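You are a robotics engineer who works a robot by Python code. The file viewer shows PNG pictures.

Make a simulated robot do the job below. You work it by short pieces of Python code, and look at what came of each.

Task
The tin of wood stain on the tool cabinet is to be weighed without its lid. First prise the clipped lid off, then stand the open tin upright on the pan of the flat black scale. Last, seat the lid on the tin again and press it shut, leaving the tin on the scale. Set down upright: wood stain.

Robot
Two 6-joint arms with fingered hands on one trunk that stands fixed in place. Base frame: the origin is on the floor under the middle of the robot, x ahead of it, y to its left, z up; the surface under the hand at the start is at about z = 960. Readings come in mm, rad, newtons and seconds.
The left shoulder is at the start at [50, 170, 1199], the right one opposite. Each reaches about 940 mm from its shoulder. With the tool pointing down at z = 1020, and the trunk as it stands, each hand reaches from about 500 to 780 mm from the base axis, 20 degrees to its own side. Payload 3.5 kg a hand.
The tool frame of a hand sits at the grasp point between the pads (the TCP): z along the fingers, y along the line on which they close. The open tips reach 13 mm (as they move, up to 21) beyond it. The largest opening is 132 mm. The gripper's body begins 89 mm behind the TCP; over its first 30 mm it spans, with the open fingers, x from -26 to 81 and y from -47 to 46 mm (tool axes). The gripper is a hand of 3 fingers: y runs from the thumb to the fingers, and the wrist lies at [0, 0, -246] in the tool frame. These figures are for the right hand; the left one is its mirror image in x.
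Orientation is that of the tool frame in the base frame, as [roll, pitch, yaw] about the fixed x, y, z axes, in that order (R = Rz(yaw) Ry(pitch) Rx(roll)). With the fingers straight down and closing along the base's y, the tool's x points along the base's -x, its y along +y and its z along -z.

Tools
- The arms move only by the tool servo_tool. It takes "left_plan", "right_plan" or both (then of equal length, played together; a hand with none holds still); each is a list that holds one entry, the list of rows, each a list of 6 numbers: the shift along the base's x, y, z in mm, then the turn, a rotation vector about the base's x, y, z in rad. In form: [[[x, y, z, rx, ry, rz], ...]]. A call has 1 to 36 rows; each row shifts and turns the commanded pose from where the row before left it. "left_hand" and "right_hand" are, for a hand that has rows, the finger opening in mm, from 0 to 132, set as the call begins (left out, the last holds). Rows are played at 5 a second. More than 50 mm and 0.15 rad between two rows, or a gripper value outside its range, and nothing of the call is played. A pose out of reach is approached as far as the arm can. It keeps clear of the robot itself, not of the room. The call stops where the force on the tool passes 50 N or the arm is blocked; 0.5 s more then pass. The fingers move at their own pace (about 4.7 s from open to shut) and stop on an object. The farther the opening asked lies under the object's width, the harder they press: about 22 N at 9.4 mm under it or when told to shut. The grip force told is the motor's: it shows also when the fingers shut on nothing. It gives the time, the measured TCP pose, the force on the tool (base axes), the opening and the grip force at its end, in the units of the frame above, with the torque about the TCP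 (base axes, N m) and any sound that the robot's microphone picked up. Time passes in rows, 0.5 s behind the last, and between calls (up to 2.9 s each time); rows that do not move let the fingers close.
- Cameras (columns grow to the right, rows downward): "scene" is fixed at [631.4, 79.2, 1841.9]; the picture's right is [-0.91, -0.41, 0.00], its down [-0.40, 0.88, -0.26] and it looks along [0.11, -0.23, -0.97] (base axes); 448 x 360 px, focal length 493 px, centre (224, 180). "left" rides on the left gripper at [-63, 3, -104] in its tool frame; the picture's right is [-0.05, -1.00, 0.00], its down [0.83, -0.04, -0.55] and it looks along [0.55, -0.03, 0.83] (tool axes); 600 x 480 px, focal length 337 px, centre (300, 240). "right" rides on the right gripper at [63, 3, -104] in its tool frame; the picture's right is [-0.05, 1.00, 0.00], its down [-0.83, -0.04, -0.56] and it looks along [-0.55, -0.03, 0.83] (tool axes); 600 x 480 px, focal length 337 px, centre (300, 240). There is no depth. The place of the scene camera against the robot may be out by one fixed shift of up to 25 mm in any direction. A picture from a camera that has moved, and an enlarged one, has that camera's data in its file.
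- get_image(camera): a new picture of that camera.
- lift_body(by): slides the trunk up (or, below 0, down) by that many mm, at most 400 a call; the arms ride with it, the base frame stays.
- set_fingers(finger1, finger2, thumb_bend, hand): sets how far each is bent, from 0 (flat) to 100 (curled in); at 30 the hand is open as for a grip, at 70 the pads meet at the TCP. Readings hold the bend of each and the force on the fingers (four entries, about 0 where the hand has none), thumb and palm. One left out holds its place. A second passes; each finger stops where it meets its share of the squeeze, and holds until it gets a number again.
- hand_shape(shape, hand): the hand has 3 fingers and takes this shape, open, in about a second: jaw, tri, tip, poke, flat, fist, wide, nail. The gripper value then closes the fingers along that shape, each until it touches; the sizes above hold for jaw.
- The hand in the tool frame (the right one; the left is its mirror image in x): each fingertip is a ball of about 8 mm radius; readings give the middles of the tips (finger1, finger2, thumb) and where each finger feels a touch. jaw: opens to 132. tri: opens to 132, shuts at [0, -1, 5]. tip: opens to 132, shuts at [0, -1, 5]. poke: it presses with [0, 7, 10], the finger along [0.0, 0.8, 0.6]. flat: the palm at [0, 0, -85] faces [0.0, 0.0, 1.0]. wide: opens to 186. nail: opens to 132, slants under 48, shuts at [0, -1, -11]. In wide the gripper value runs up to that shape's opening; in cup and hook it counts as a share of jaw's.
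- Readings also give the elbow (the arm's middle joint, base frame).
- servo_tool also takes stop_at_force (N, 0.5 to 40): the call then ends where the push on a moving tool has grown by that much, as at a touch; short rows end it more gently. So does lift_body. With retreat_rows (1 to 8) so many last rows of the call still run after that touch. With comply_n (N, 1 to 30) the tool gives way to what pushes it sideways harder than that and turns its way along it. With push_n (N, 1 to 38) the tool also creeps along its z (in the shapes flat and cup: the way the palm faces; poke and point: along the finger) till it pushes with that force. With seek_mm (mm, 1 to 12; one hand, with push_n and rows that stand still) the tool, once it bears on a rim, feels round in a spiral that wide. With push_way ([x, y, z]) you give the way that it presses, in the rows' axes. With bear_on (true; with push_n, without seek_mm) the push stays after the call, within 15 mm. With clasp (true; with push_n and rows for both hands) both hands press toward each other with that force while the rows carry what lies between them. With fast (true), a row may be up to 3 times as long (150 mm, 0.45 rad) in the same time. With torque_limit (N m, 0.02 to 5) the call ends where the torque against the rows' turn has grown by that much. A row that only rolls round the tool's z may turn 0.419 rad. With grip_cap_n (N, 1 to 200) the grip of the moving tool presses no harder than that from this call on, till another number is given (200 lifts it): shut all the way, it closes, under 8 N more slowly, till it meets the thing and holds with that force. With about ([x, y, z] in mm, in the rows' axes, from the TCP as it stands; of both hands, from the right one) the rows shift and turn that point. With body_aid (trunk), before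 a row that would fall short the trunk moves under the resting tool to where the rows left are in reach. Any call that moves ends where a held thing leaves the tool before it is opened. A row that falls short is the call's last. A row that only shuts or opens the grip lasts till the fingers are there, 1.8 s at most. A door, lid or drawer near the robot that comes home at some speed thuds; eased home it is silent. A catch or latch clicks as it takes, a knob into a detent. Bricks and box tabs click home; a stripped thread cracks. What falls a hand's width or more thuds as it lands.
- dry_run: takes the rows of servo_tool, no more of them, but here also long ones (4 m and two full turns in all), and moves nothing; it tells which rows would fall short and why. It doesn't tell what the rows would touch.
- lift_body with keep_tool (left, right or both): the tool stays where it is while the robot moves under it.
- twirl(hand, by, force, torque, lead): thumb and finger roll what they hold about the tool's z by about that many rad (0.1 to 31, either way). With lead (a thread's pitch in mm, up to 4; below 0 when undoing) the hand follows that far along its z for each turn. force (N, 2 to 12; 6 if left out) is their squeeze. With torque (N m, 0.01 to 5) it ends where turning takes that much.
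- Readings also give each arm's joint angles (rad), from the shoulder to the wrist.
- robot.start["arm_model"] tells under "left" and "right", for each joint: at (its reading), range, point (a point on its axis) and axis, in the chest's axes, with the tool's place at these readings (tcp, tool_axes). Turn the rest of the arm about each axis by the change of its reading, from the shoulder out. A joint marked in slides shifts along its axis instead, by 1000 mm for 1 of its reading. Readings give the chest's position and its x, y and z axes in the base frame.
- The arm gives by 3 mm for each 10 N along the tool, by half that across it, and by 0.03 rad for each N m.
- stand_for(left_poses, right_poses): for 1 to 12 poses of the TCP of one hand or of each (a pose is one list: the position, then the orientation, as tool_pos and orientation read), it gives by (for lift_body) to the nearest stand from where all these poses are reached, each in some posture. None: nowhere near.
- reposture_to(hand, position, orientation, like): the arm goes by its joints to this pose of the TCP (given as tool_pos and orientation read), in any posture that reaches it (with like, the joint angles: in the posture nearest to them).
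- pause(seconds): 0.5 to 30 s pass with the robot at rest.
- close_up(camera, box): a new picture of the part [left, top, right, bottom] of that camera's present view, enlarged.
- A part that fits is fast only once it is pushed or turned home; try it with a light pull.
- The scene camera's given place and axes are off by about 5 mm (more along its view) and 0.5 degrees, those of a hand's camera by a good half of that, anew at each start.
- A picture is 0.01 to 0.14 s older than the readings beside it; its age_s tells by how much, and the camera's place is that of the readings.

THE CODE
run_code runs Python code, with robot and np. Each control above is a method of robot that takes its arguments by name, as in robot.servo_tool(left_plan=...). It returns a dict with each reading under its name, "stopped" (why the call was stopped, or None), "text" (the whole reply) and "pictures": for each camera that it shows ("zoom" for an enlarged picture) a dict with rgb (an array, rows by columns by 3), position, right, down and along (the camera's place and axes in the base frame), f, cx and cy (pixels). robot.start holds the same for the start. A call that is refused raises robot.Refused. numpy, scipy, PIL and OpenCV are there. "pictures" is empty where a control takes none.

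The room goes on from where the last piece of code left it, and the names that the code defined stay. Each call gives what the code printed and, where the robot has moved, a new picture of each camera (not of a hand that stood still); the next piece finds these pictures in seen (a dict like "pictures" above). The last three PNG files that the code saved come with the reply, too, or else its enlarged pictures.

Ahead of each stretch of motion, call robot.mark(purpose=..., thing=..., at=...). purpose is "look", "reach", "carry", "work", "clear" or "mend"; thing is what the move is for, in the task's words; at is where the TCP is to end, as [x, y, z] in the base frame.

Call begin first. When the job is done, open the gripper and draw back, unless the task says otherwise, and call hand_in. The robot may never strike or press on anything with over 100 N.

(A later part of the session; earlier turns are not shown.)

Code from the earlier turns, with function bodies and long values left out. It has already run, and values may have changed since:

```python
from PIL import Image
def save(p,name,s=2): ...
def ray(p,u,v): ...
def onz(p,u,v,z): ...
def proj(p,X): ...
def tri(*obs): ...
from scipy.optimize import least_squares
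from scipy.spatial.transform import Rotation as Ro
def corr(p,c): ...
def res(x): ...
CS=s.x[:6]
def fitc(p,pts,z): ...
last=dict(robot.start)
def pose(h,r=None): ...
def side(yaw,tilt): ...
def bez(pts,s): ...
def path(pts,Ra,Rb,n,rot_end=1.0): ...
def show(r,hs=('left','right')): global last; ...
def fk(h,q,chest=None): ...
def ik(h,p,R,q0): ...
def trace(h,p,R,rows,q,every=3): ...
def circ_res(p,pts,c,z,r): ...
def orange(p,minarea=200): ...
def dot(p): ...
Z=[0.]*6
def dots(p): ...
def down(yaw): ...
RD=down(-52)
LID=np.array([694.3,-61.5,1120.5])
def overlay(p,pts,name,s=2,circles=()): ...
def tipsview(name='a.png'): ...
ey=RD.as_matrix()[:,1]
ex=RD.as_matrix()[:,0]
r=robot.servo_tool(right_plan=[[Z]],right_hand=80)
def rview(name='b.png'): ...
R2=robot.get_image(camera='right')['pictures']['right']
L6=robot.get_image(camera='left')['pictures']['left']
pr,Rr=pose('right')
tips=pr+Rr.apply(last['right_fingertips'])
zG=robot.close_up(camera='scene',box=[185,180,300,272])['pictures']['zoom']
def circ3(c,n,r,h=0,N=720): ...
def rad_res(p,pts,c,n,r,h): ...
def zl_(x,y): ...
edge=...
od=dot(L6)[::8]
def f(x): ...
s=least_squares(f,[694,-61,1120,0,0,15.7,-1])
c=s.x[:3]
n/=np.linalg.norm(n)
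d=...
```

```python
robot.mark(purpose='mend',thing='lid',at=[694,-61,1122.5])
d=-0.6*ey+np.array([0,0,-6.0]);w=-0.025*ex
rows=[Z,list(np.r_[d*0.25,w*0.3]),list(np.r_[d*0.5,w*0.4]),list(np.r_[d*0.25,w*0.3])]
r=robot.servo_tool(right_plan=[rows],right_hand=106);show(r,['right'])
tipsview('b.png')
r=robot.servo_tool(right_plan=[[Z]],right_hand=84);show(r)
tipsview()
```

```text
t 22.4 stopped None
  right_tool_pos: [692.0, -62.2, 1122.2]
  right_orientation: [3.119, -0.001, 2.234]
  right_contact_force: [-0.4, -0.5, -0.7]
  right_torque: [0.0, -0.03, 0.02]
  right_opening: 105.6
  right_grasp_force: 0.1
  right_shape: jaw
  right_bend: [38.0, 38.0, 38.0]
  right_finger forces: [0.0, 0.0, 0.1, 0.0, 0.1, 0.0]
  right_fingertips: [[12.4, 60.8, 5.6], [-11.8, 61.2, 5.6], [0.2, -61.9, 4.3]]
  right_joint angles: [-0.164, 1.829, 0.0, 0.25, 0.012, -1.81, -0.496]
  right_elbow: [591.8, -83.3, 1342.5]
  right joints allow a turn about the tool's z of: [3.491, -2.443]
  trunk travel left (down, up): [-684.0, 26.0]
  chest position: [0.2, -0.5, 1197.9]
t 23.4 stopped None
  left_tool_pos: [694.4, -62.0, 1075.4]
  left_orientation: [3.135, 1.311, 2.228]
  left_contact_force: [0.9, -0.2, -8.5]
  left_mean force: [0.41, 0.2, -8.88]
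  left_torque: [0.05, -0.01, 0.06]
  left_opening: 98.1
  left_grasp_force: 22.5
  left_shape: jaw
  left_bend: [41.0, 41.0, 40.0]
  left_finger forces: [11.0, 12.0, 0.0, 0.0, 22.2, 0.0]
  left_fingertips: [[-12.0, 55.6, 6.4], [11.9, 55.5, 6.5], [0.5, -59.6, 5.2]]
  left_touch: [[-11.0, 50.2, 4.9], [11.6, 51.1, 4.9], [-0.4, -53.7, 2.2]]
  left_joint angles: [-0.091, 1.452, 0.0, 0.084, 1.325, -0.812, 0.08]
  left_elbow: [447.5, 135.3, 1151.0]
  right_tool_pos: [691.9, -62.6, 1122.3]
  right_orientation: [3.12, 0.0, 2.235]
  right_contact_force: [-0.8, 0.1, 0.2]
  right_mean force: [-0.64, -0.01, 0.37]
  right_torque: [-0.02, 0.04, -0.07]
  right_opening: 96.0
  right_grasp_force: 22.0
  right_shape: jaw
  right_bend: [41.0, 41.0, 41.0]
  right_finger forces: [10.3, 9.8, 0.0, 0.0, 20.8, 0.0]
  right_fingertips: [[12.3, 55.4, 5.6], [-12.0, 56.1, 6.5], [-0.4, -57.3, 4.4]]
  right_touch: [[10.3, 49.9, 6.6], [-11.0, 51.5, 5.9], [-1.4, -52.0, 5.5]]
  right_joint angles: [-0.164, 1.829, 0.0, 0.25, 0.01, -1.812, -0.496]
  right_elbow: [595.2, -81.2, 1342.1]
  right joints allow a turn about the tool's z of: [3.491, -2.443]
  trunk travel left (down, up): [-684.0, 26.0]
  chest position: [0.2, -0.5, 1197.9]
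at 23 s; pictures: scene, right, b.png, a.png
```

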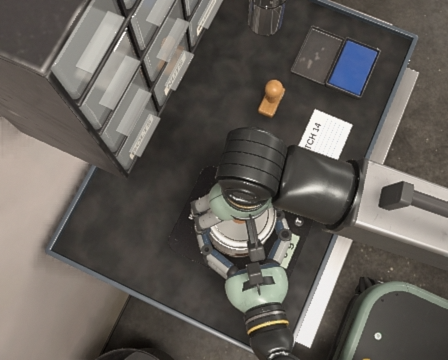

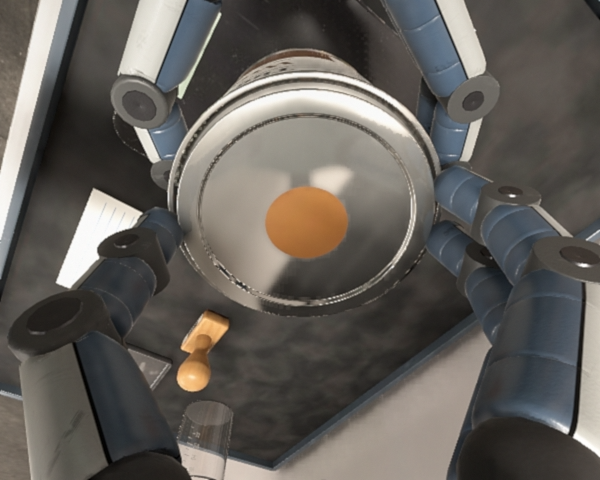

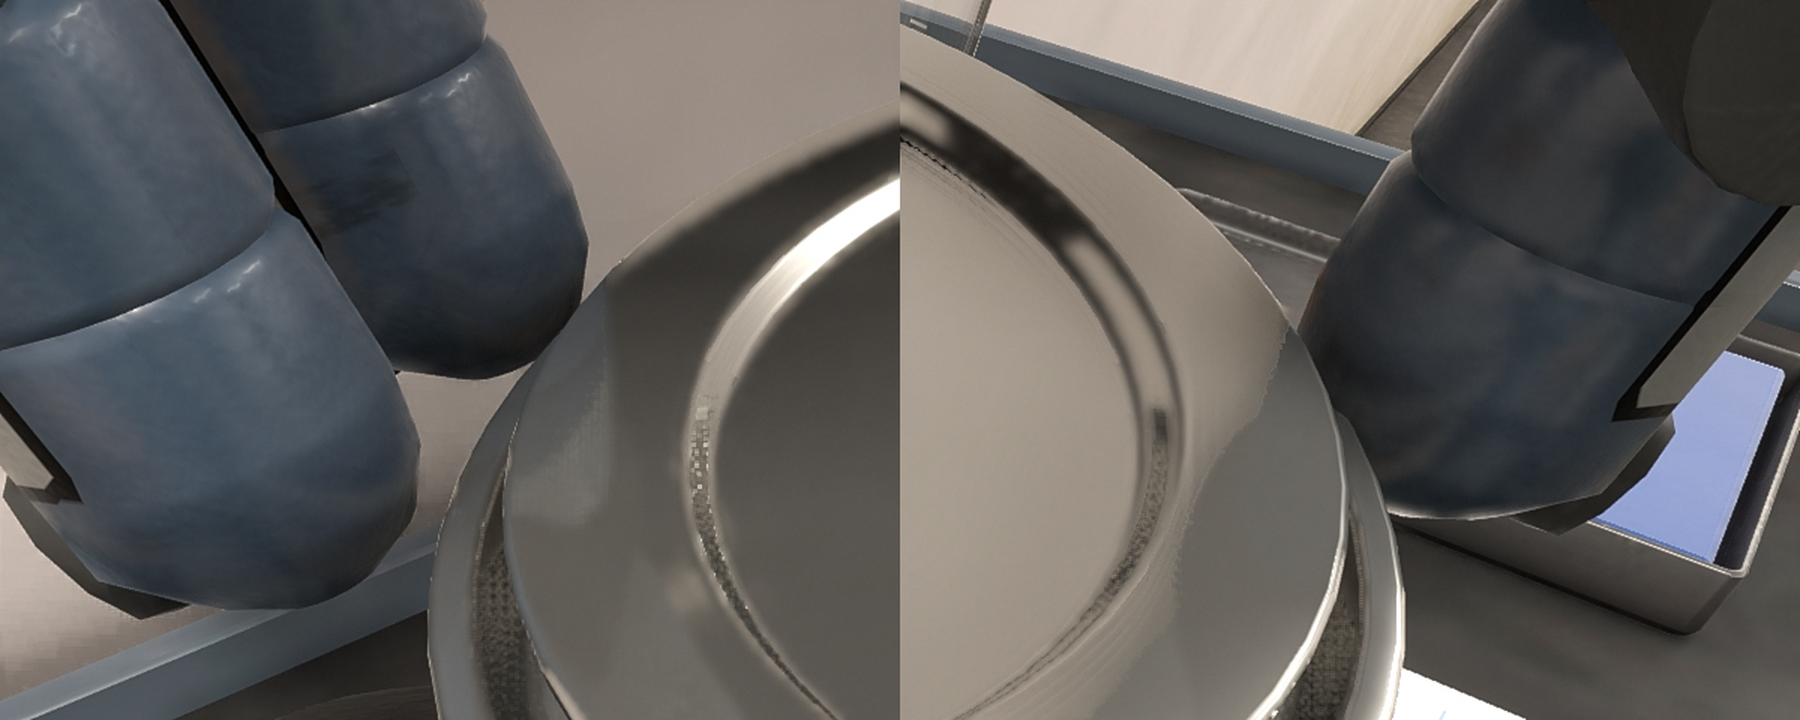

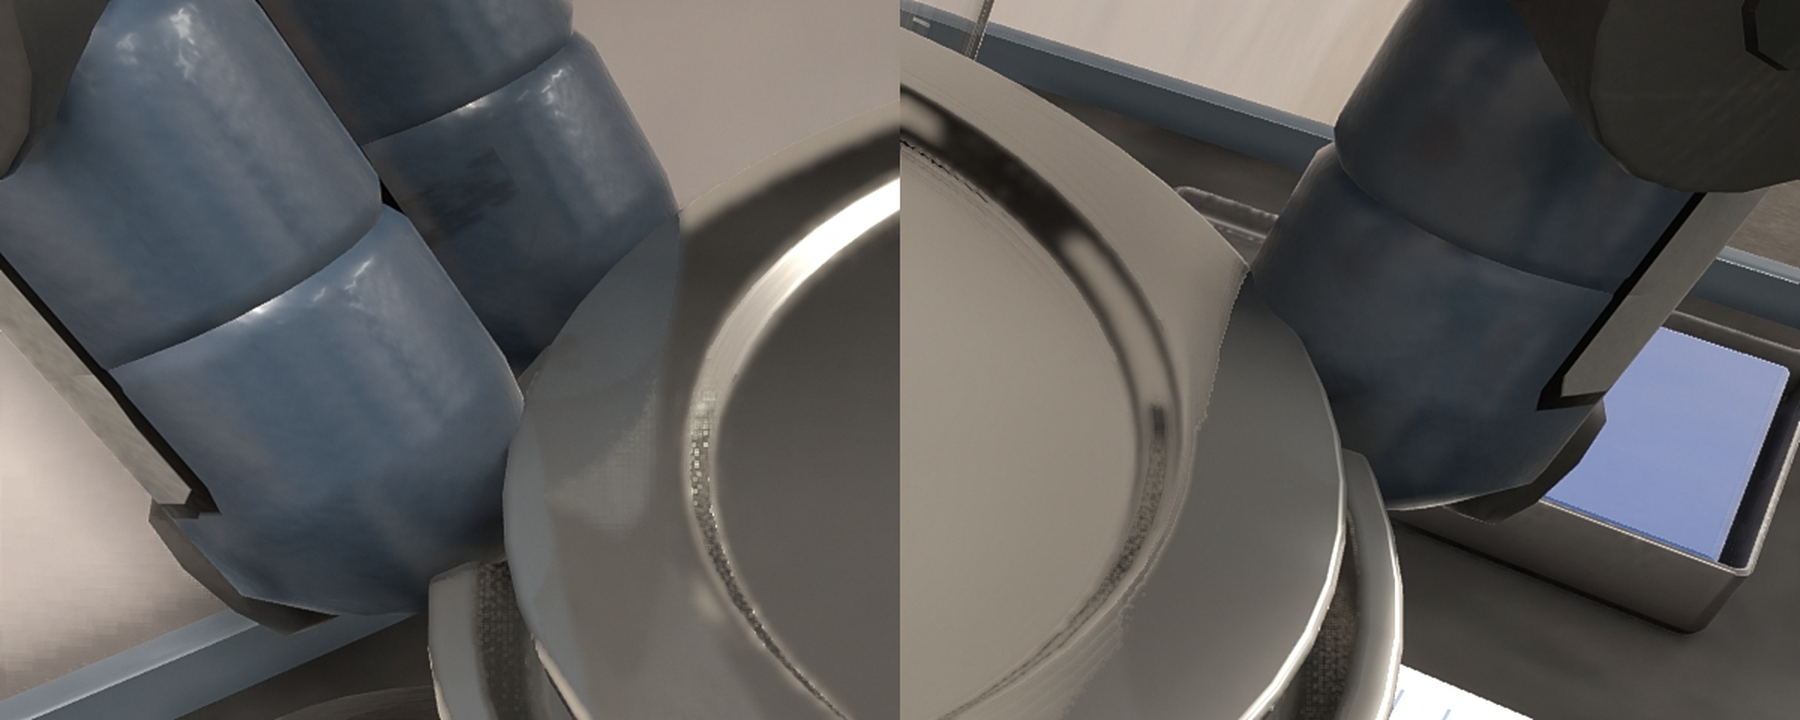

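```python
Lref=robot.get_image(camera='left')['pictures']['left'];Rref=robot.get_image(camera='right')['pictures']['right']
Sref=robot.close_up(camera='scene',box=[185,180,300,272])['pictures']['zoom']
ref=dict(last)
robot.mark(purpose='work',thing='lid',at=[692,-62.5,1150])
rows=[list(np.r_[0,0,1.0,0.003*ex]) for i in range(8)]
r=robot.servo_tool(right_plan=[rows]);show(r)
tipsview()
save(robot.get_image(camera='left')['pictures']['left'],'b.png',1.5)
```

```text
t 25.3 stopped None
  left_tool_pos: [694.1, -62.0, 1075.3]
  left_orientation: [3.139, 1.31, 2.232]
  left_contact_force: [-0.2, -0.1, -7.6]
  left_torque: [-0.03, 0.01, -0.01]
  left_opening: 98.1
  left_grasp_force: 21.5
  left_shape: jaw
  left_bend: [41.0, 41.0, 40.0]
  left_finger forces: [10.6, 11.8, 0.1, 0.1, 22.4, 0.0]
  left_fingertips: [[-12.0, 55.6, 6.4], [11.9, 55.5, 6.5], [0.5, -59.6, 5.2]]
  left_touch: [[-11.1, 50.0, 4.2], [12.1, 51.1, 5.2], [-0.6, -53.3, 3.0]]
  left_joint angles: [-0.091, 1.452, 0.0, 0.084, 1.325, -0.813, 0.082]
  left_elbow: [447.5, 135.3, 1151.0]
  right_tool_pos: [693.9, -61.2, 1131.0]
  right_orientation: [3.138, 0.002, 2.232]
  right_contact_force: [0.1, 0.0, -0.1]
  right_torque: [-0.01, 0.02, -0.01]
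  right_opening: 95.3
  right_grasp_force: 21.8
  right_shape: jaw
  right_bend: [41.0, 41.0, 42.0]
  right_finger forces: [10.6, 10.4, 0.0, 0.0, 20.7, 0.0]
  right_fingertips: [[11.4, 55.7, 6.1], [-12.0, 56.1, 6.5], [-0.4, -57.3, 4.4]]
  right_touch: [[10.9, 50.9, 5.0], [-11.4, 50.9, 6.0], [-0.9, -52.1, 3.0]]
  right_joint angles: [-0.168, 1.838, 0.0, 0.255, 0.0, -1.834, -0.492]
  right_elbow: [596.1, -75.6, 1349.4]
  right joints allow a turn about the tool's z of: [3.491, -2.443]
  trunk travel left (down, up): [-684.0, 26.0]
  chest position: [0.2, -0.5, 1197.9]
  heard: pop
at 25 s; pictures: scene, right, a.png, b.png
```

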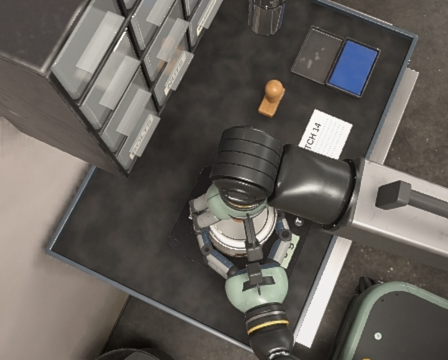

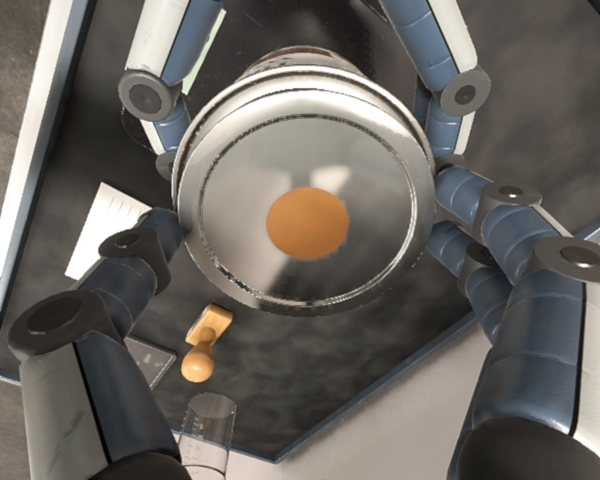

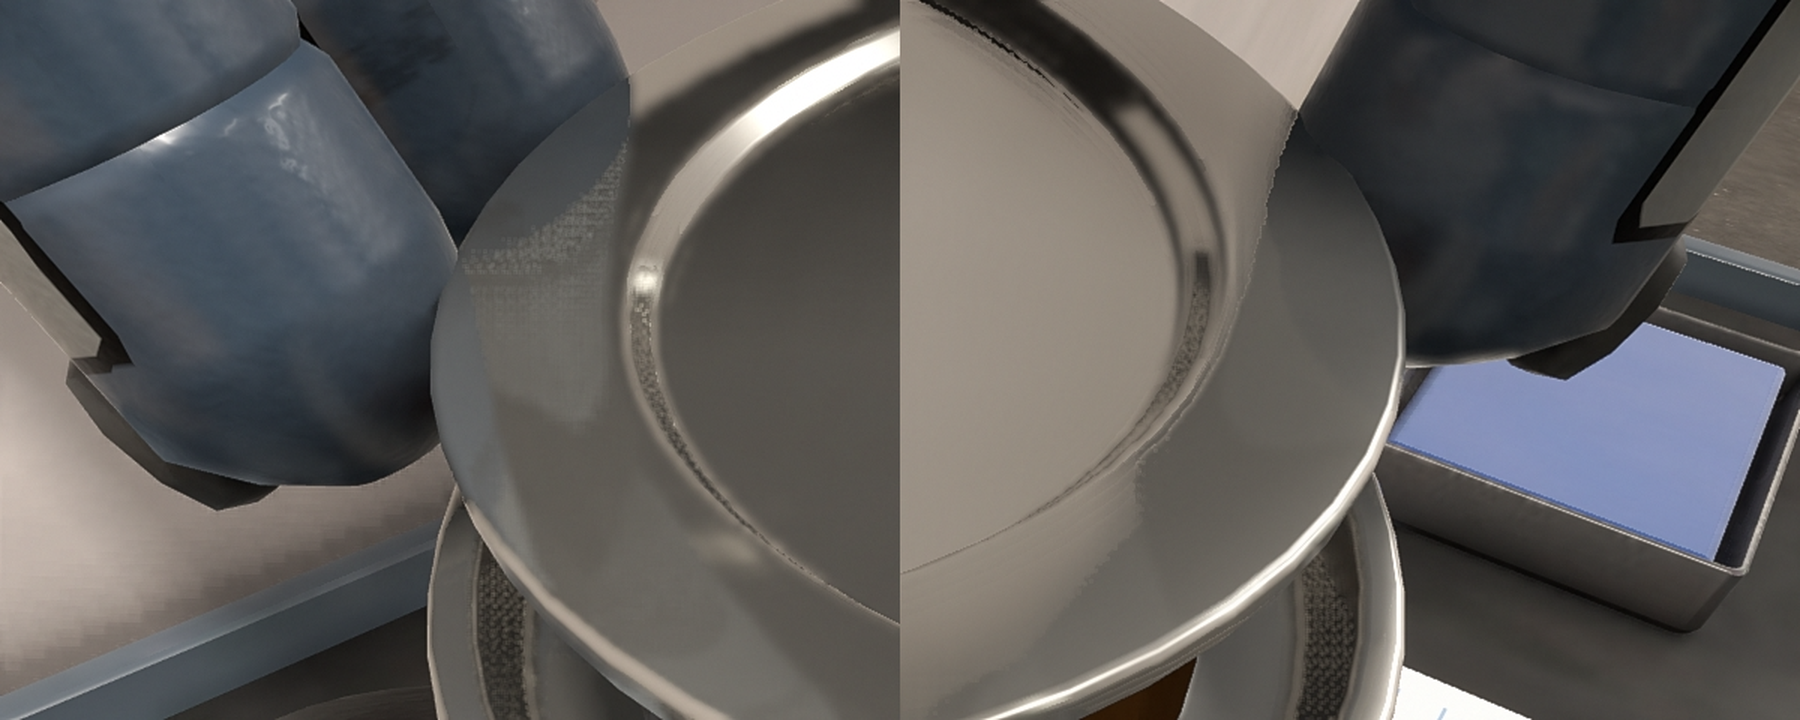

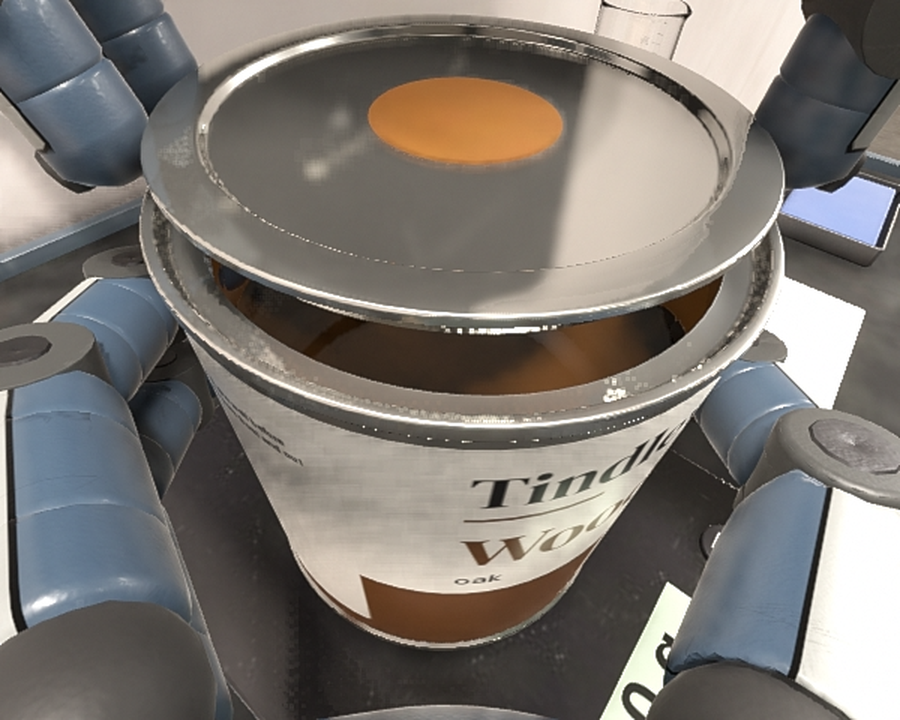

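```python
pr,Rr=pose('right')
r=robot.servo_tool(right_plan=[path([pr,pr+[0,0,44]],Rr,Rr,6)]);show(r,['right'])
pl,Rl=pose('left')
robot.mark(purpose='carry',thing='open tin of wood stain',at=[695,-62,1051])
ds=(2,4,4,4,2.5,1.5,1,1,1,1,1,1,1,1,1,1,1,1)
rows=[list(np.r_[0,0,-d,(0.0035*ey if i<4 else np.zeros(3))]) for i,d in enumerate(ds)]
r=robot.servo_tool(left_plan=[rows],stop_at_force=4);show(r,['left'])
save(robot.close_up(camera='scene',box=[185,180,320,288])['pictures']['zoom'],'a.png',2)
```

```text
t 27.0 stopped None
  right_tool_pos: [691.5, -61.0, 1172.4]
  right_orientation: [3.14, 0.002, 2.232]
  right_contact_force: [0.5, 0.3, 0.2]
  right_torque: [0.0, 0.0, 0.02]
  right_opening: 95.3
  right_grasp_force: 22.1
  right_shape: jaw
  right_bend: [41.0, 41.0, 42.0]
  right_finger forces: [10.6, 10.4, 0.0, 0.0, 20.7, 0.0]
  right_fingertips: [[11.4, 55.7, 6.1], [-12.0, 56.1, 6.5], [-0.4, -57.3, 4.4]]
  right_touch: [[10.7, 50.6, 5.2], [-10.3, 51.7, 5.3], [-0.6, -51.8, 3.2]]
  right_joint angles: [-0.169, 1.901, 0.0, 0.267, -0.002, -1.897, -0.492]
  right_elbow: [598.3, -77.8, 1386.3]
  right joints allow a turn about the tool's z of: [3.491, -2.443]
  trunk travel left (down, up): [-684.0, 26.0]
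  chest position: [0.2, -0.5, 1197.9]
t 29.8 stopped stopped in row 12 (left hand): the force on the tool changed by as much as was asked; the commanded pose now lies on the row's line, as far along as the tool got
  left_tool_pos: [695.1, -63.0, 1054.8]
  left_orientation: [3.14, 1.299, 2.234]
  left_contact_force: [0.2, -0.4, -6.6]
  left_torque: [-0.03, 0.02, -0.01]
  left_opening: 98.1
  left_grasp_force: 21.5
  left_shape: jaw
  left_bend: [41.0, 41.0, 40.0]
  left_finger forces: [10.9, 11.8, 0.0, 0.0, 22.4, 0.0]
  left_fingertips: [[-12.0, 55.6, 6.4], [11.9, 55.5, 6.5], [0.5, -59.6, 5.2]]
  left_touch: [[-11.4, 49.7, 5.3], [11.6, 50.3, 5.2], [0.0, -54.0, 3.5]]
  left_joint angles: [-0.091, 1.419, 0.0, 0.086, 1.342, -0.805, 0.047]
  left_elbow: [448.4, 133.9, 1138.5]
  left joints allow a turn about the tool's z of: [2.967, -2.967]
  trunk travel left (down, up): [-684.0, 26.0]
  chest position: [0.1, -0.5, 1197.8]
  stopped in row 12 (left hand): the force on the tool changed by as much as was asked; the commanded pose now lies on the row's line, as far along as the tool got
at 30 s; pictures: scene, right, left, a.png
```

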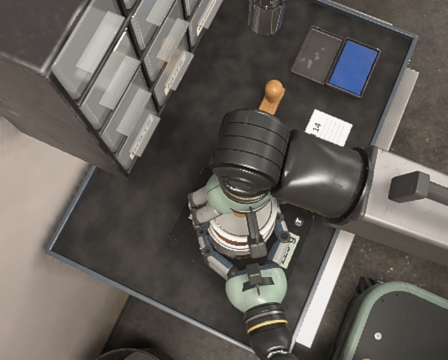

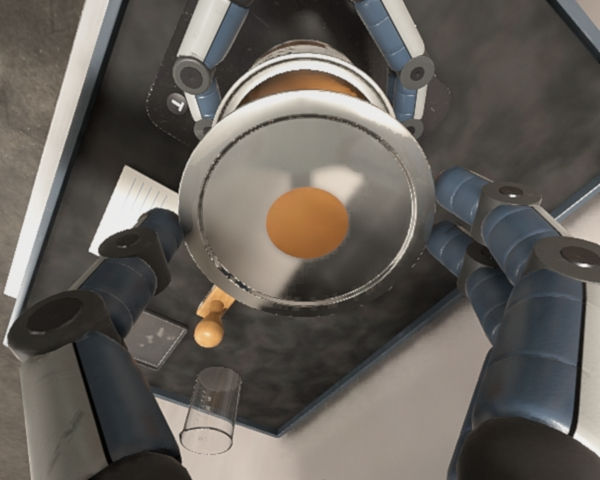

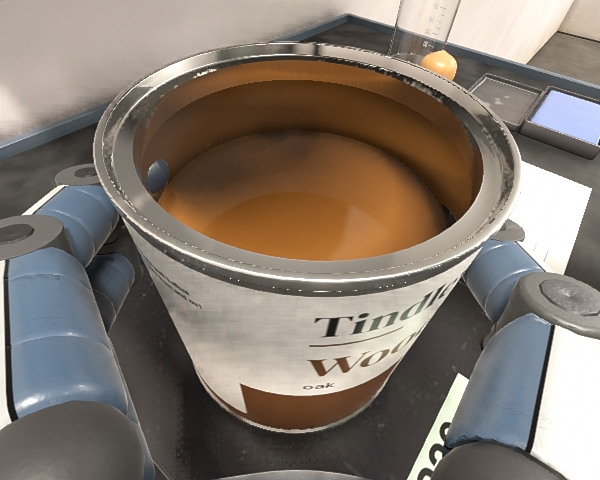

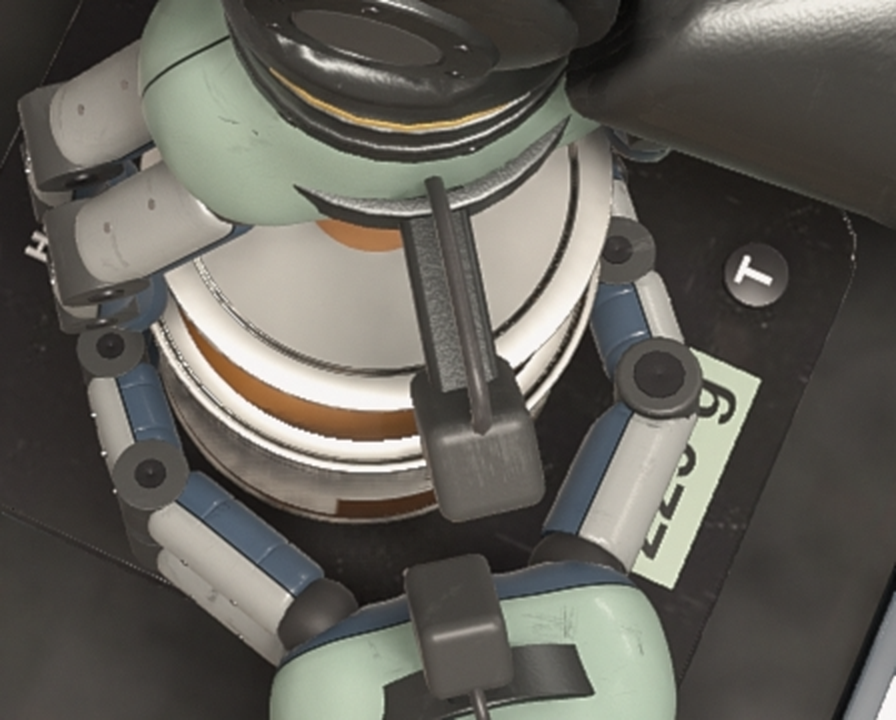

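```python
r=robot.servo_tool(left_plan=[[[0,0,-1.0,0,0,0]]]);print(r['left_contact_force']);last={**last,**r}
pl,Rl=pose('left');zl3=Rl.as_matrix()[:,2]
end=pl-zl3*135+[8,6,0]
Re=Ro.from_rotvec([0,0,np.radians(-4)])*Rl
rows=[Z]*4+path([pl,pl-zl3*70,pl-zl3*100,end],Rl,Re,11)
d=robot.dry_run(left_plan=[rows]);print(d['text'])
if d['text'].startswith('every row'):
    robot.mark(purpose='clear',thing='open tin of wood stain',at=end.tolist())
    r=robot.servo_tool(left_plan=[rows],left_hand=132);show(r,['left'])
save(robot.close_up(camera='scene',box=[160,160,335,300])['pictures']['zoom'],'a.png',2)
```

```text
[-0.5, -0.5, -7.4]
every row is in reach
left fingertips at the last pose, as now bent (base frame): [[673.0, 69.0, 1100.0], [670.0, 75.0, 1076.0], [576.0, 9.0, 1088.0]]
t 34.4 stopped None
  left_tool_pos: [623.4, 46.9, 1090.5]
  left_orientation: [3.129, 1.302, 2.155]
  left_contact_force: [0.7, -1.0, 0.1]
  left_torque: [0.0, 0.0, -0.02]
  left_opening: 132.0
  left_grasp_force: 0.0
  left_shape: jaw
  left_bend: [30.0, 30.0, 30.0]
  left_finger forces: [0.0, 0.0, 0.0, 0.1, 0.1, 0.0]
  left_fingertips: [[-12.5, 74.0, 6.4], [12.2, 73.9, 6.1], [-0.1, -75.7, 3.3]]
  left_joint angles: [0.164, 1.477, 0.0, 0.028, 1.318, -1.127, 0.019]
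  left_elbow: [390.1, 228.0, 1165.9]
  left joints allow a turn about the tool's z of: [2.967, -2.967]
  trunk travel left (down, up): [-684.0, 26.0]
  chest position: [0.8, 0.8, 1197.7]
at 34 s; pictures: scene, left, a.png
```

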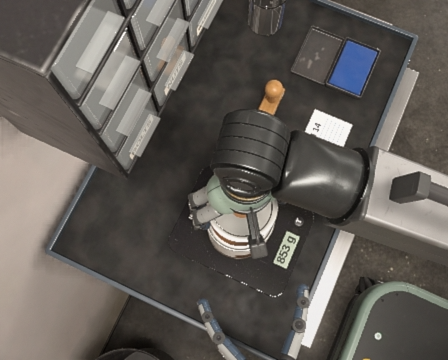

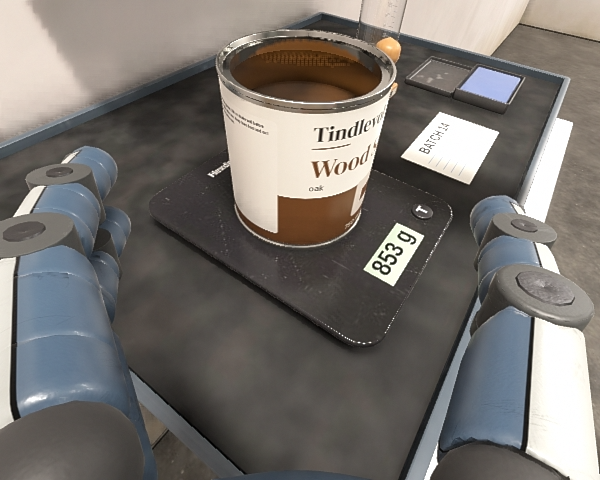

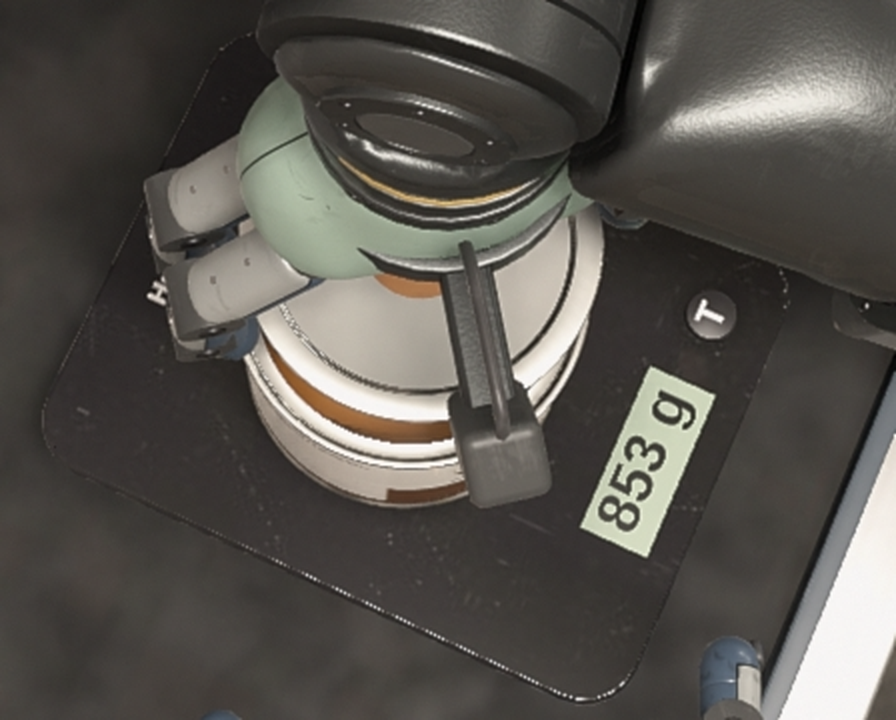

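```python
r=robot.pause(seconds=1.5);show(r,['right'])
S7=robot.close_up(camera='scene',box=[195,190,305,278])['pictures']['zoom'];save(S7,'a.png',3)
L7=robot.close_up(camera='left',box=[205,0,405,160])['pictures']['zoom'];save(L7,'b.png',2)
save(Sref,'c.png',3)
```

```text
t 35.9 stopped None
  right_tool_pos: [692.1, -60.5, 1174.0]
  right_orientation: [3.138, 0.002, 2.232]
  right_contact_force: [-0.5, -0.5, 0.1]
  right_mean force: [0.18, 0.02, 0.02]
  right_torque: [-0.01, 0.0, 0.0]
  right_opening: 95.3
  right_grasp_force: 22.4
  right_shape: jaw
  right_bend: [41.0, 41.0, 42.0]
  right_finger forces: [10.6, 10.4, 0.0, 0.1, 20.7, 0.0]
  right_fingertips: [[11.4, 55.7, 6.1], [-12.0, 56.1, 6.5], [-0.4, -57.3, 4.4]]
  right_touch: [[10.2, 50.8, 5.6], [-10.4, 50.9, 5.6], [-0.6, -51.4, 2.9]]
  right_joint angles: [-0.169, 1.901, 0.0, 0.267, -0.002, -1.897, -0.492]
  right_elbow: [599.1, -76.2, 1387.1]
  trunk travel left (down, up): [-684.0, 26.0]
  chest position: [0.8, 0.8, 1197.7]
at 36 s; pictures: scene, a.png, b.png, c.png
```

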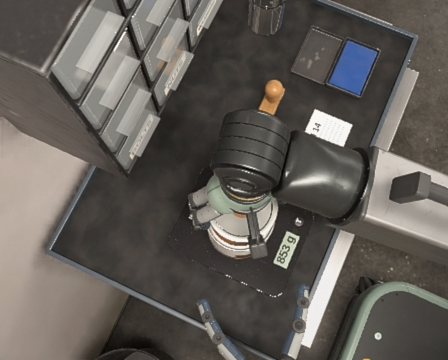

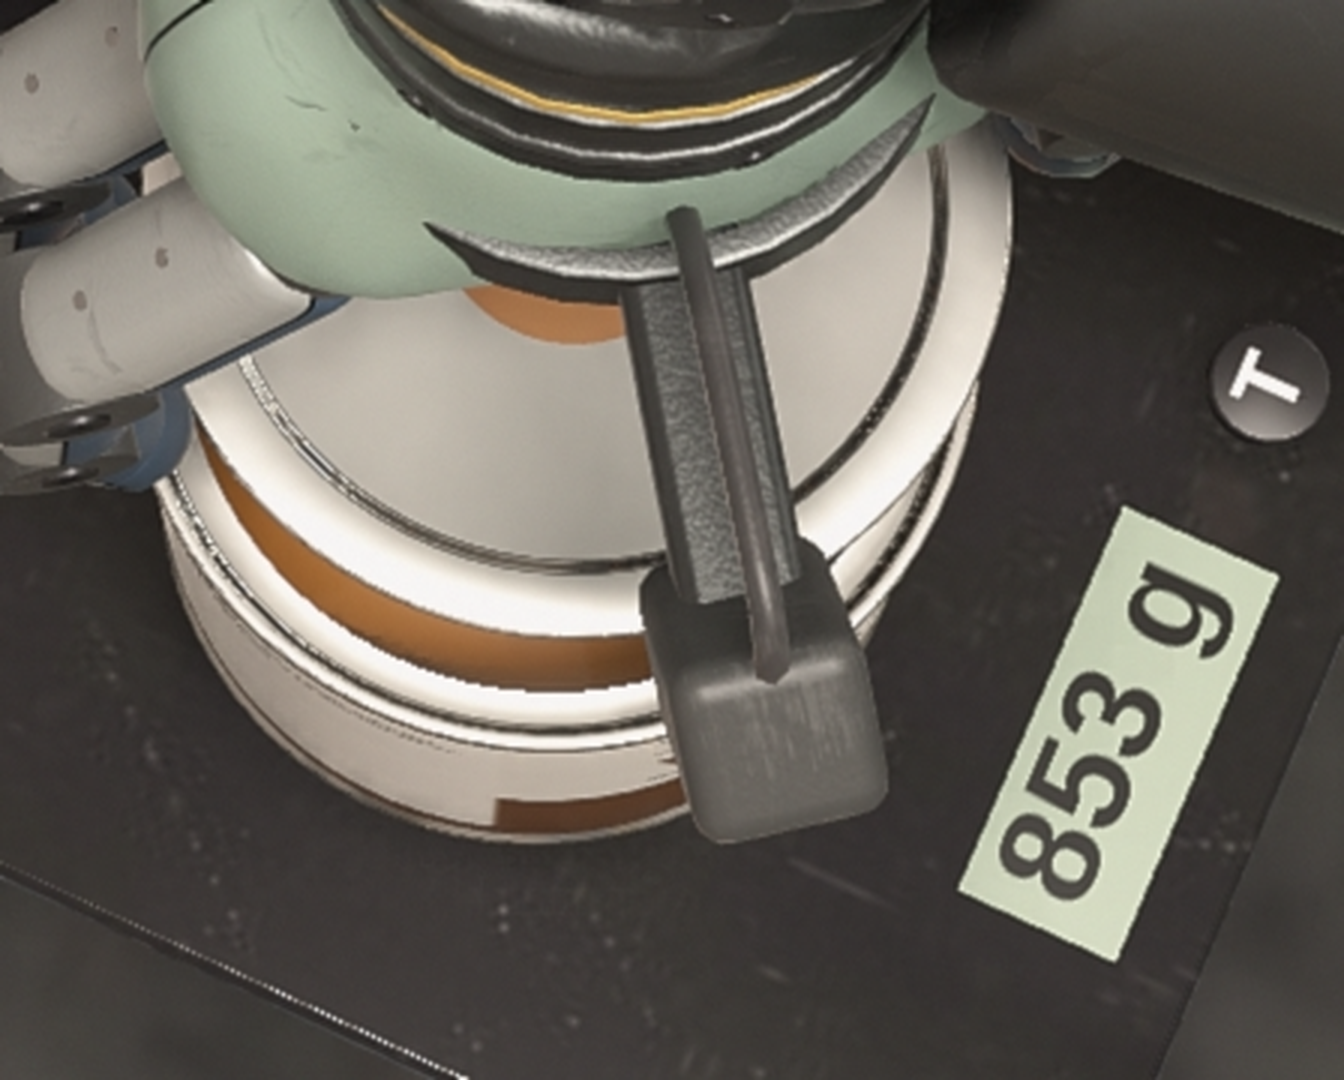

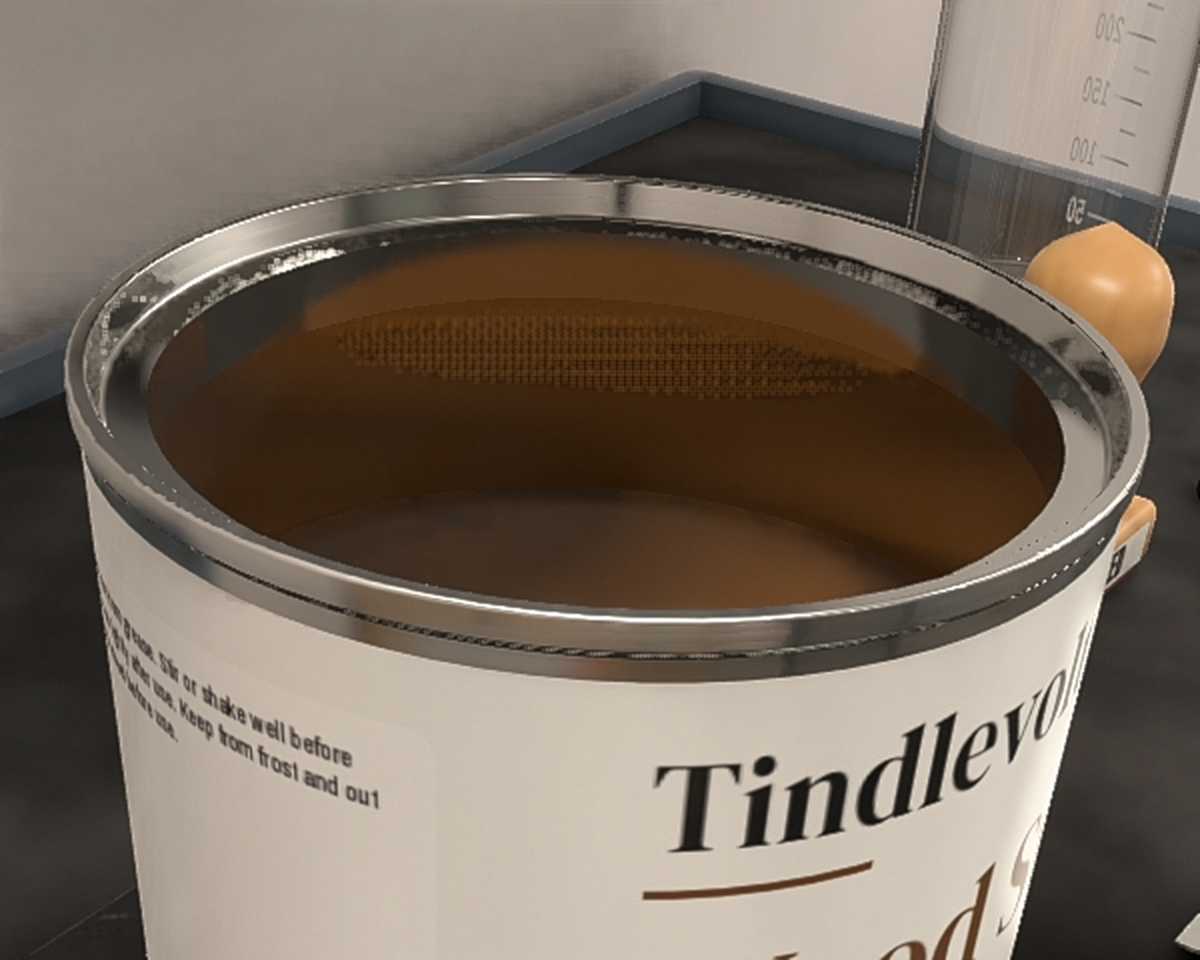

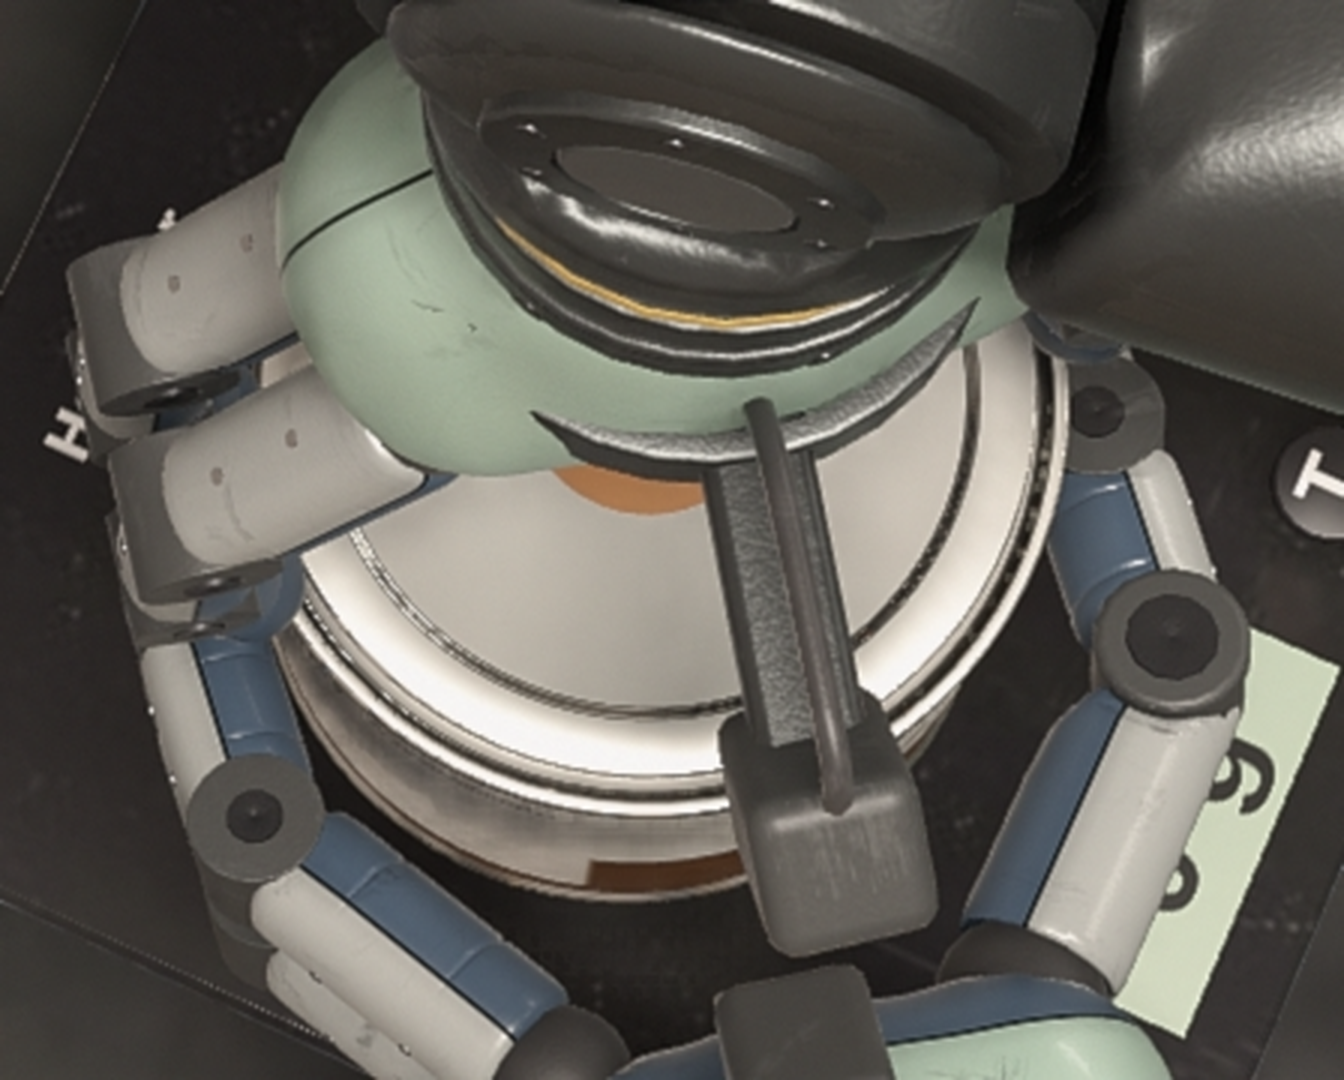

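```python
rim_now=np.array([(158,490),(205,578),(280,660),(380,720),(480,747),(570,754),(660,745),(870,620),(925,545),(965,455),(978,390)])/3
lid_now=np.array([(143,170),(186,388),(250,492),(340,572),(450,622),(560,637),(635,634),(835,556),(910,480),(975,375),(1010,260),(1010,170)])/3
rim_ref=np.array([(290,630),(350,706),(440,770),(540,805),(640,816),(725,808),(895,735),(975,660),(1035,560),(1067,450),(1068,370)])/3
lid_ref=np.array([(262,370),(303,558),(360,652),(450,730),(550,768),(650,778),(718,772),(880,698),(960,618),(1015,515),(1037,410),(1030,335)])/3
a=fitc(corr(Sref,CS),rim_ref,1116);b=fitc(corr(Sref,CS),lid_ref,1120)
c=fitc(corr(S7,CS),rim_now,1116-21.5);d=fitc(corr(S7,CS),lid_now,1120+52)
print(a,b,c,d,sep='\n')
sh=(c[0][:2]-d[0][:2])-(a[0][:2]-b[0][:2]);print(sh)
pr,Rr=pose('right')
Rn=Ro.from_rotvec(-0.020*ex+0.012*ey)*Rr
tgt=pr+np.r_[sh,-62]
if np.linalg.norm(sh)<6:
    robot.mark(purpose='carry',thing='lid',at=[tgt[0],tgt[1],1101])
    r=robot.servo_tool(right_plan=[path([pr,tgt],Rr,Rn,8)]);show(r,['right'])
S8=robot.close_up(camera='scene',box=[195,190,305,278])['pictures']['zoom'];save(S8,'a.png',3)
L8=robot.close_up(camera='left',box=[205,0,405,160])['pictures']['zoom'];save(L8,'b.png',2)
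R8=robot.close_up(camera='right',box=[130,45,480,325])['pictures']['zoom'];save(R8,'c.png',2)
```

```text
(array([695.7, -62.6,  54.6]), np.float64(0.41416657524885636))
(array([694.5, -61.8,  49. ]), np.float64(0.6795580599200193))
(array([694.1, -61.8,  53.6]), np.float64(0.2779127526473886))
(array([693.2, -62.1,  49. ]), np.float64(0.4579072883353845))
[-0.4  1.1]
t 38.3 stopped None
  right_tool_pos: [691.0, -60.0, 1112.0]
  right_orientation: [3.12, -0.012, 2.233]
  right_contact_force: [0.3, -0.3, 0.2]
  right_torque: [0.01, 0.02, 0.02]
  right_opening: 95.4
  right_grasp_force: 22.3
  right_shape: jaw
  right_bend: [41.0, 41.0, 42.0]
  right_finger forces: [10.6, 10.3, 0.1, 0.0, 20.4, 0.1]
  right_fingertips: [[11.4, 55.7, 6.1], [-12.0, 56.1, 6.5], [-0.4, -57.3, 4.4]]
  right_touch: [[10.0, 50.7, 4.8], [-11.7, 50.9, 5.6], [-1.9, -52.1, 3.1]]
  right_joint angles: [-0.162, 1.813, 0.0, 0.246, 0.021, -1.799, -0.494]
  right_elbow: [593.8, -79.4, 1334.6]
  right joints allow a turn about the tool's z of: [3.491, -2.443]
  trunk travel left (down, up): [-684.0, 26.0]
  chest position: [0.8, 0.8, 1197.7]
at 38 s; pictures: scene, right, a.png, b.png, c.png
```

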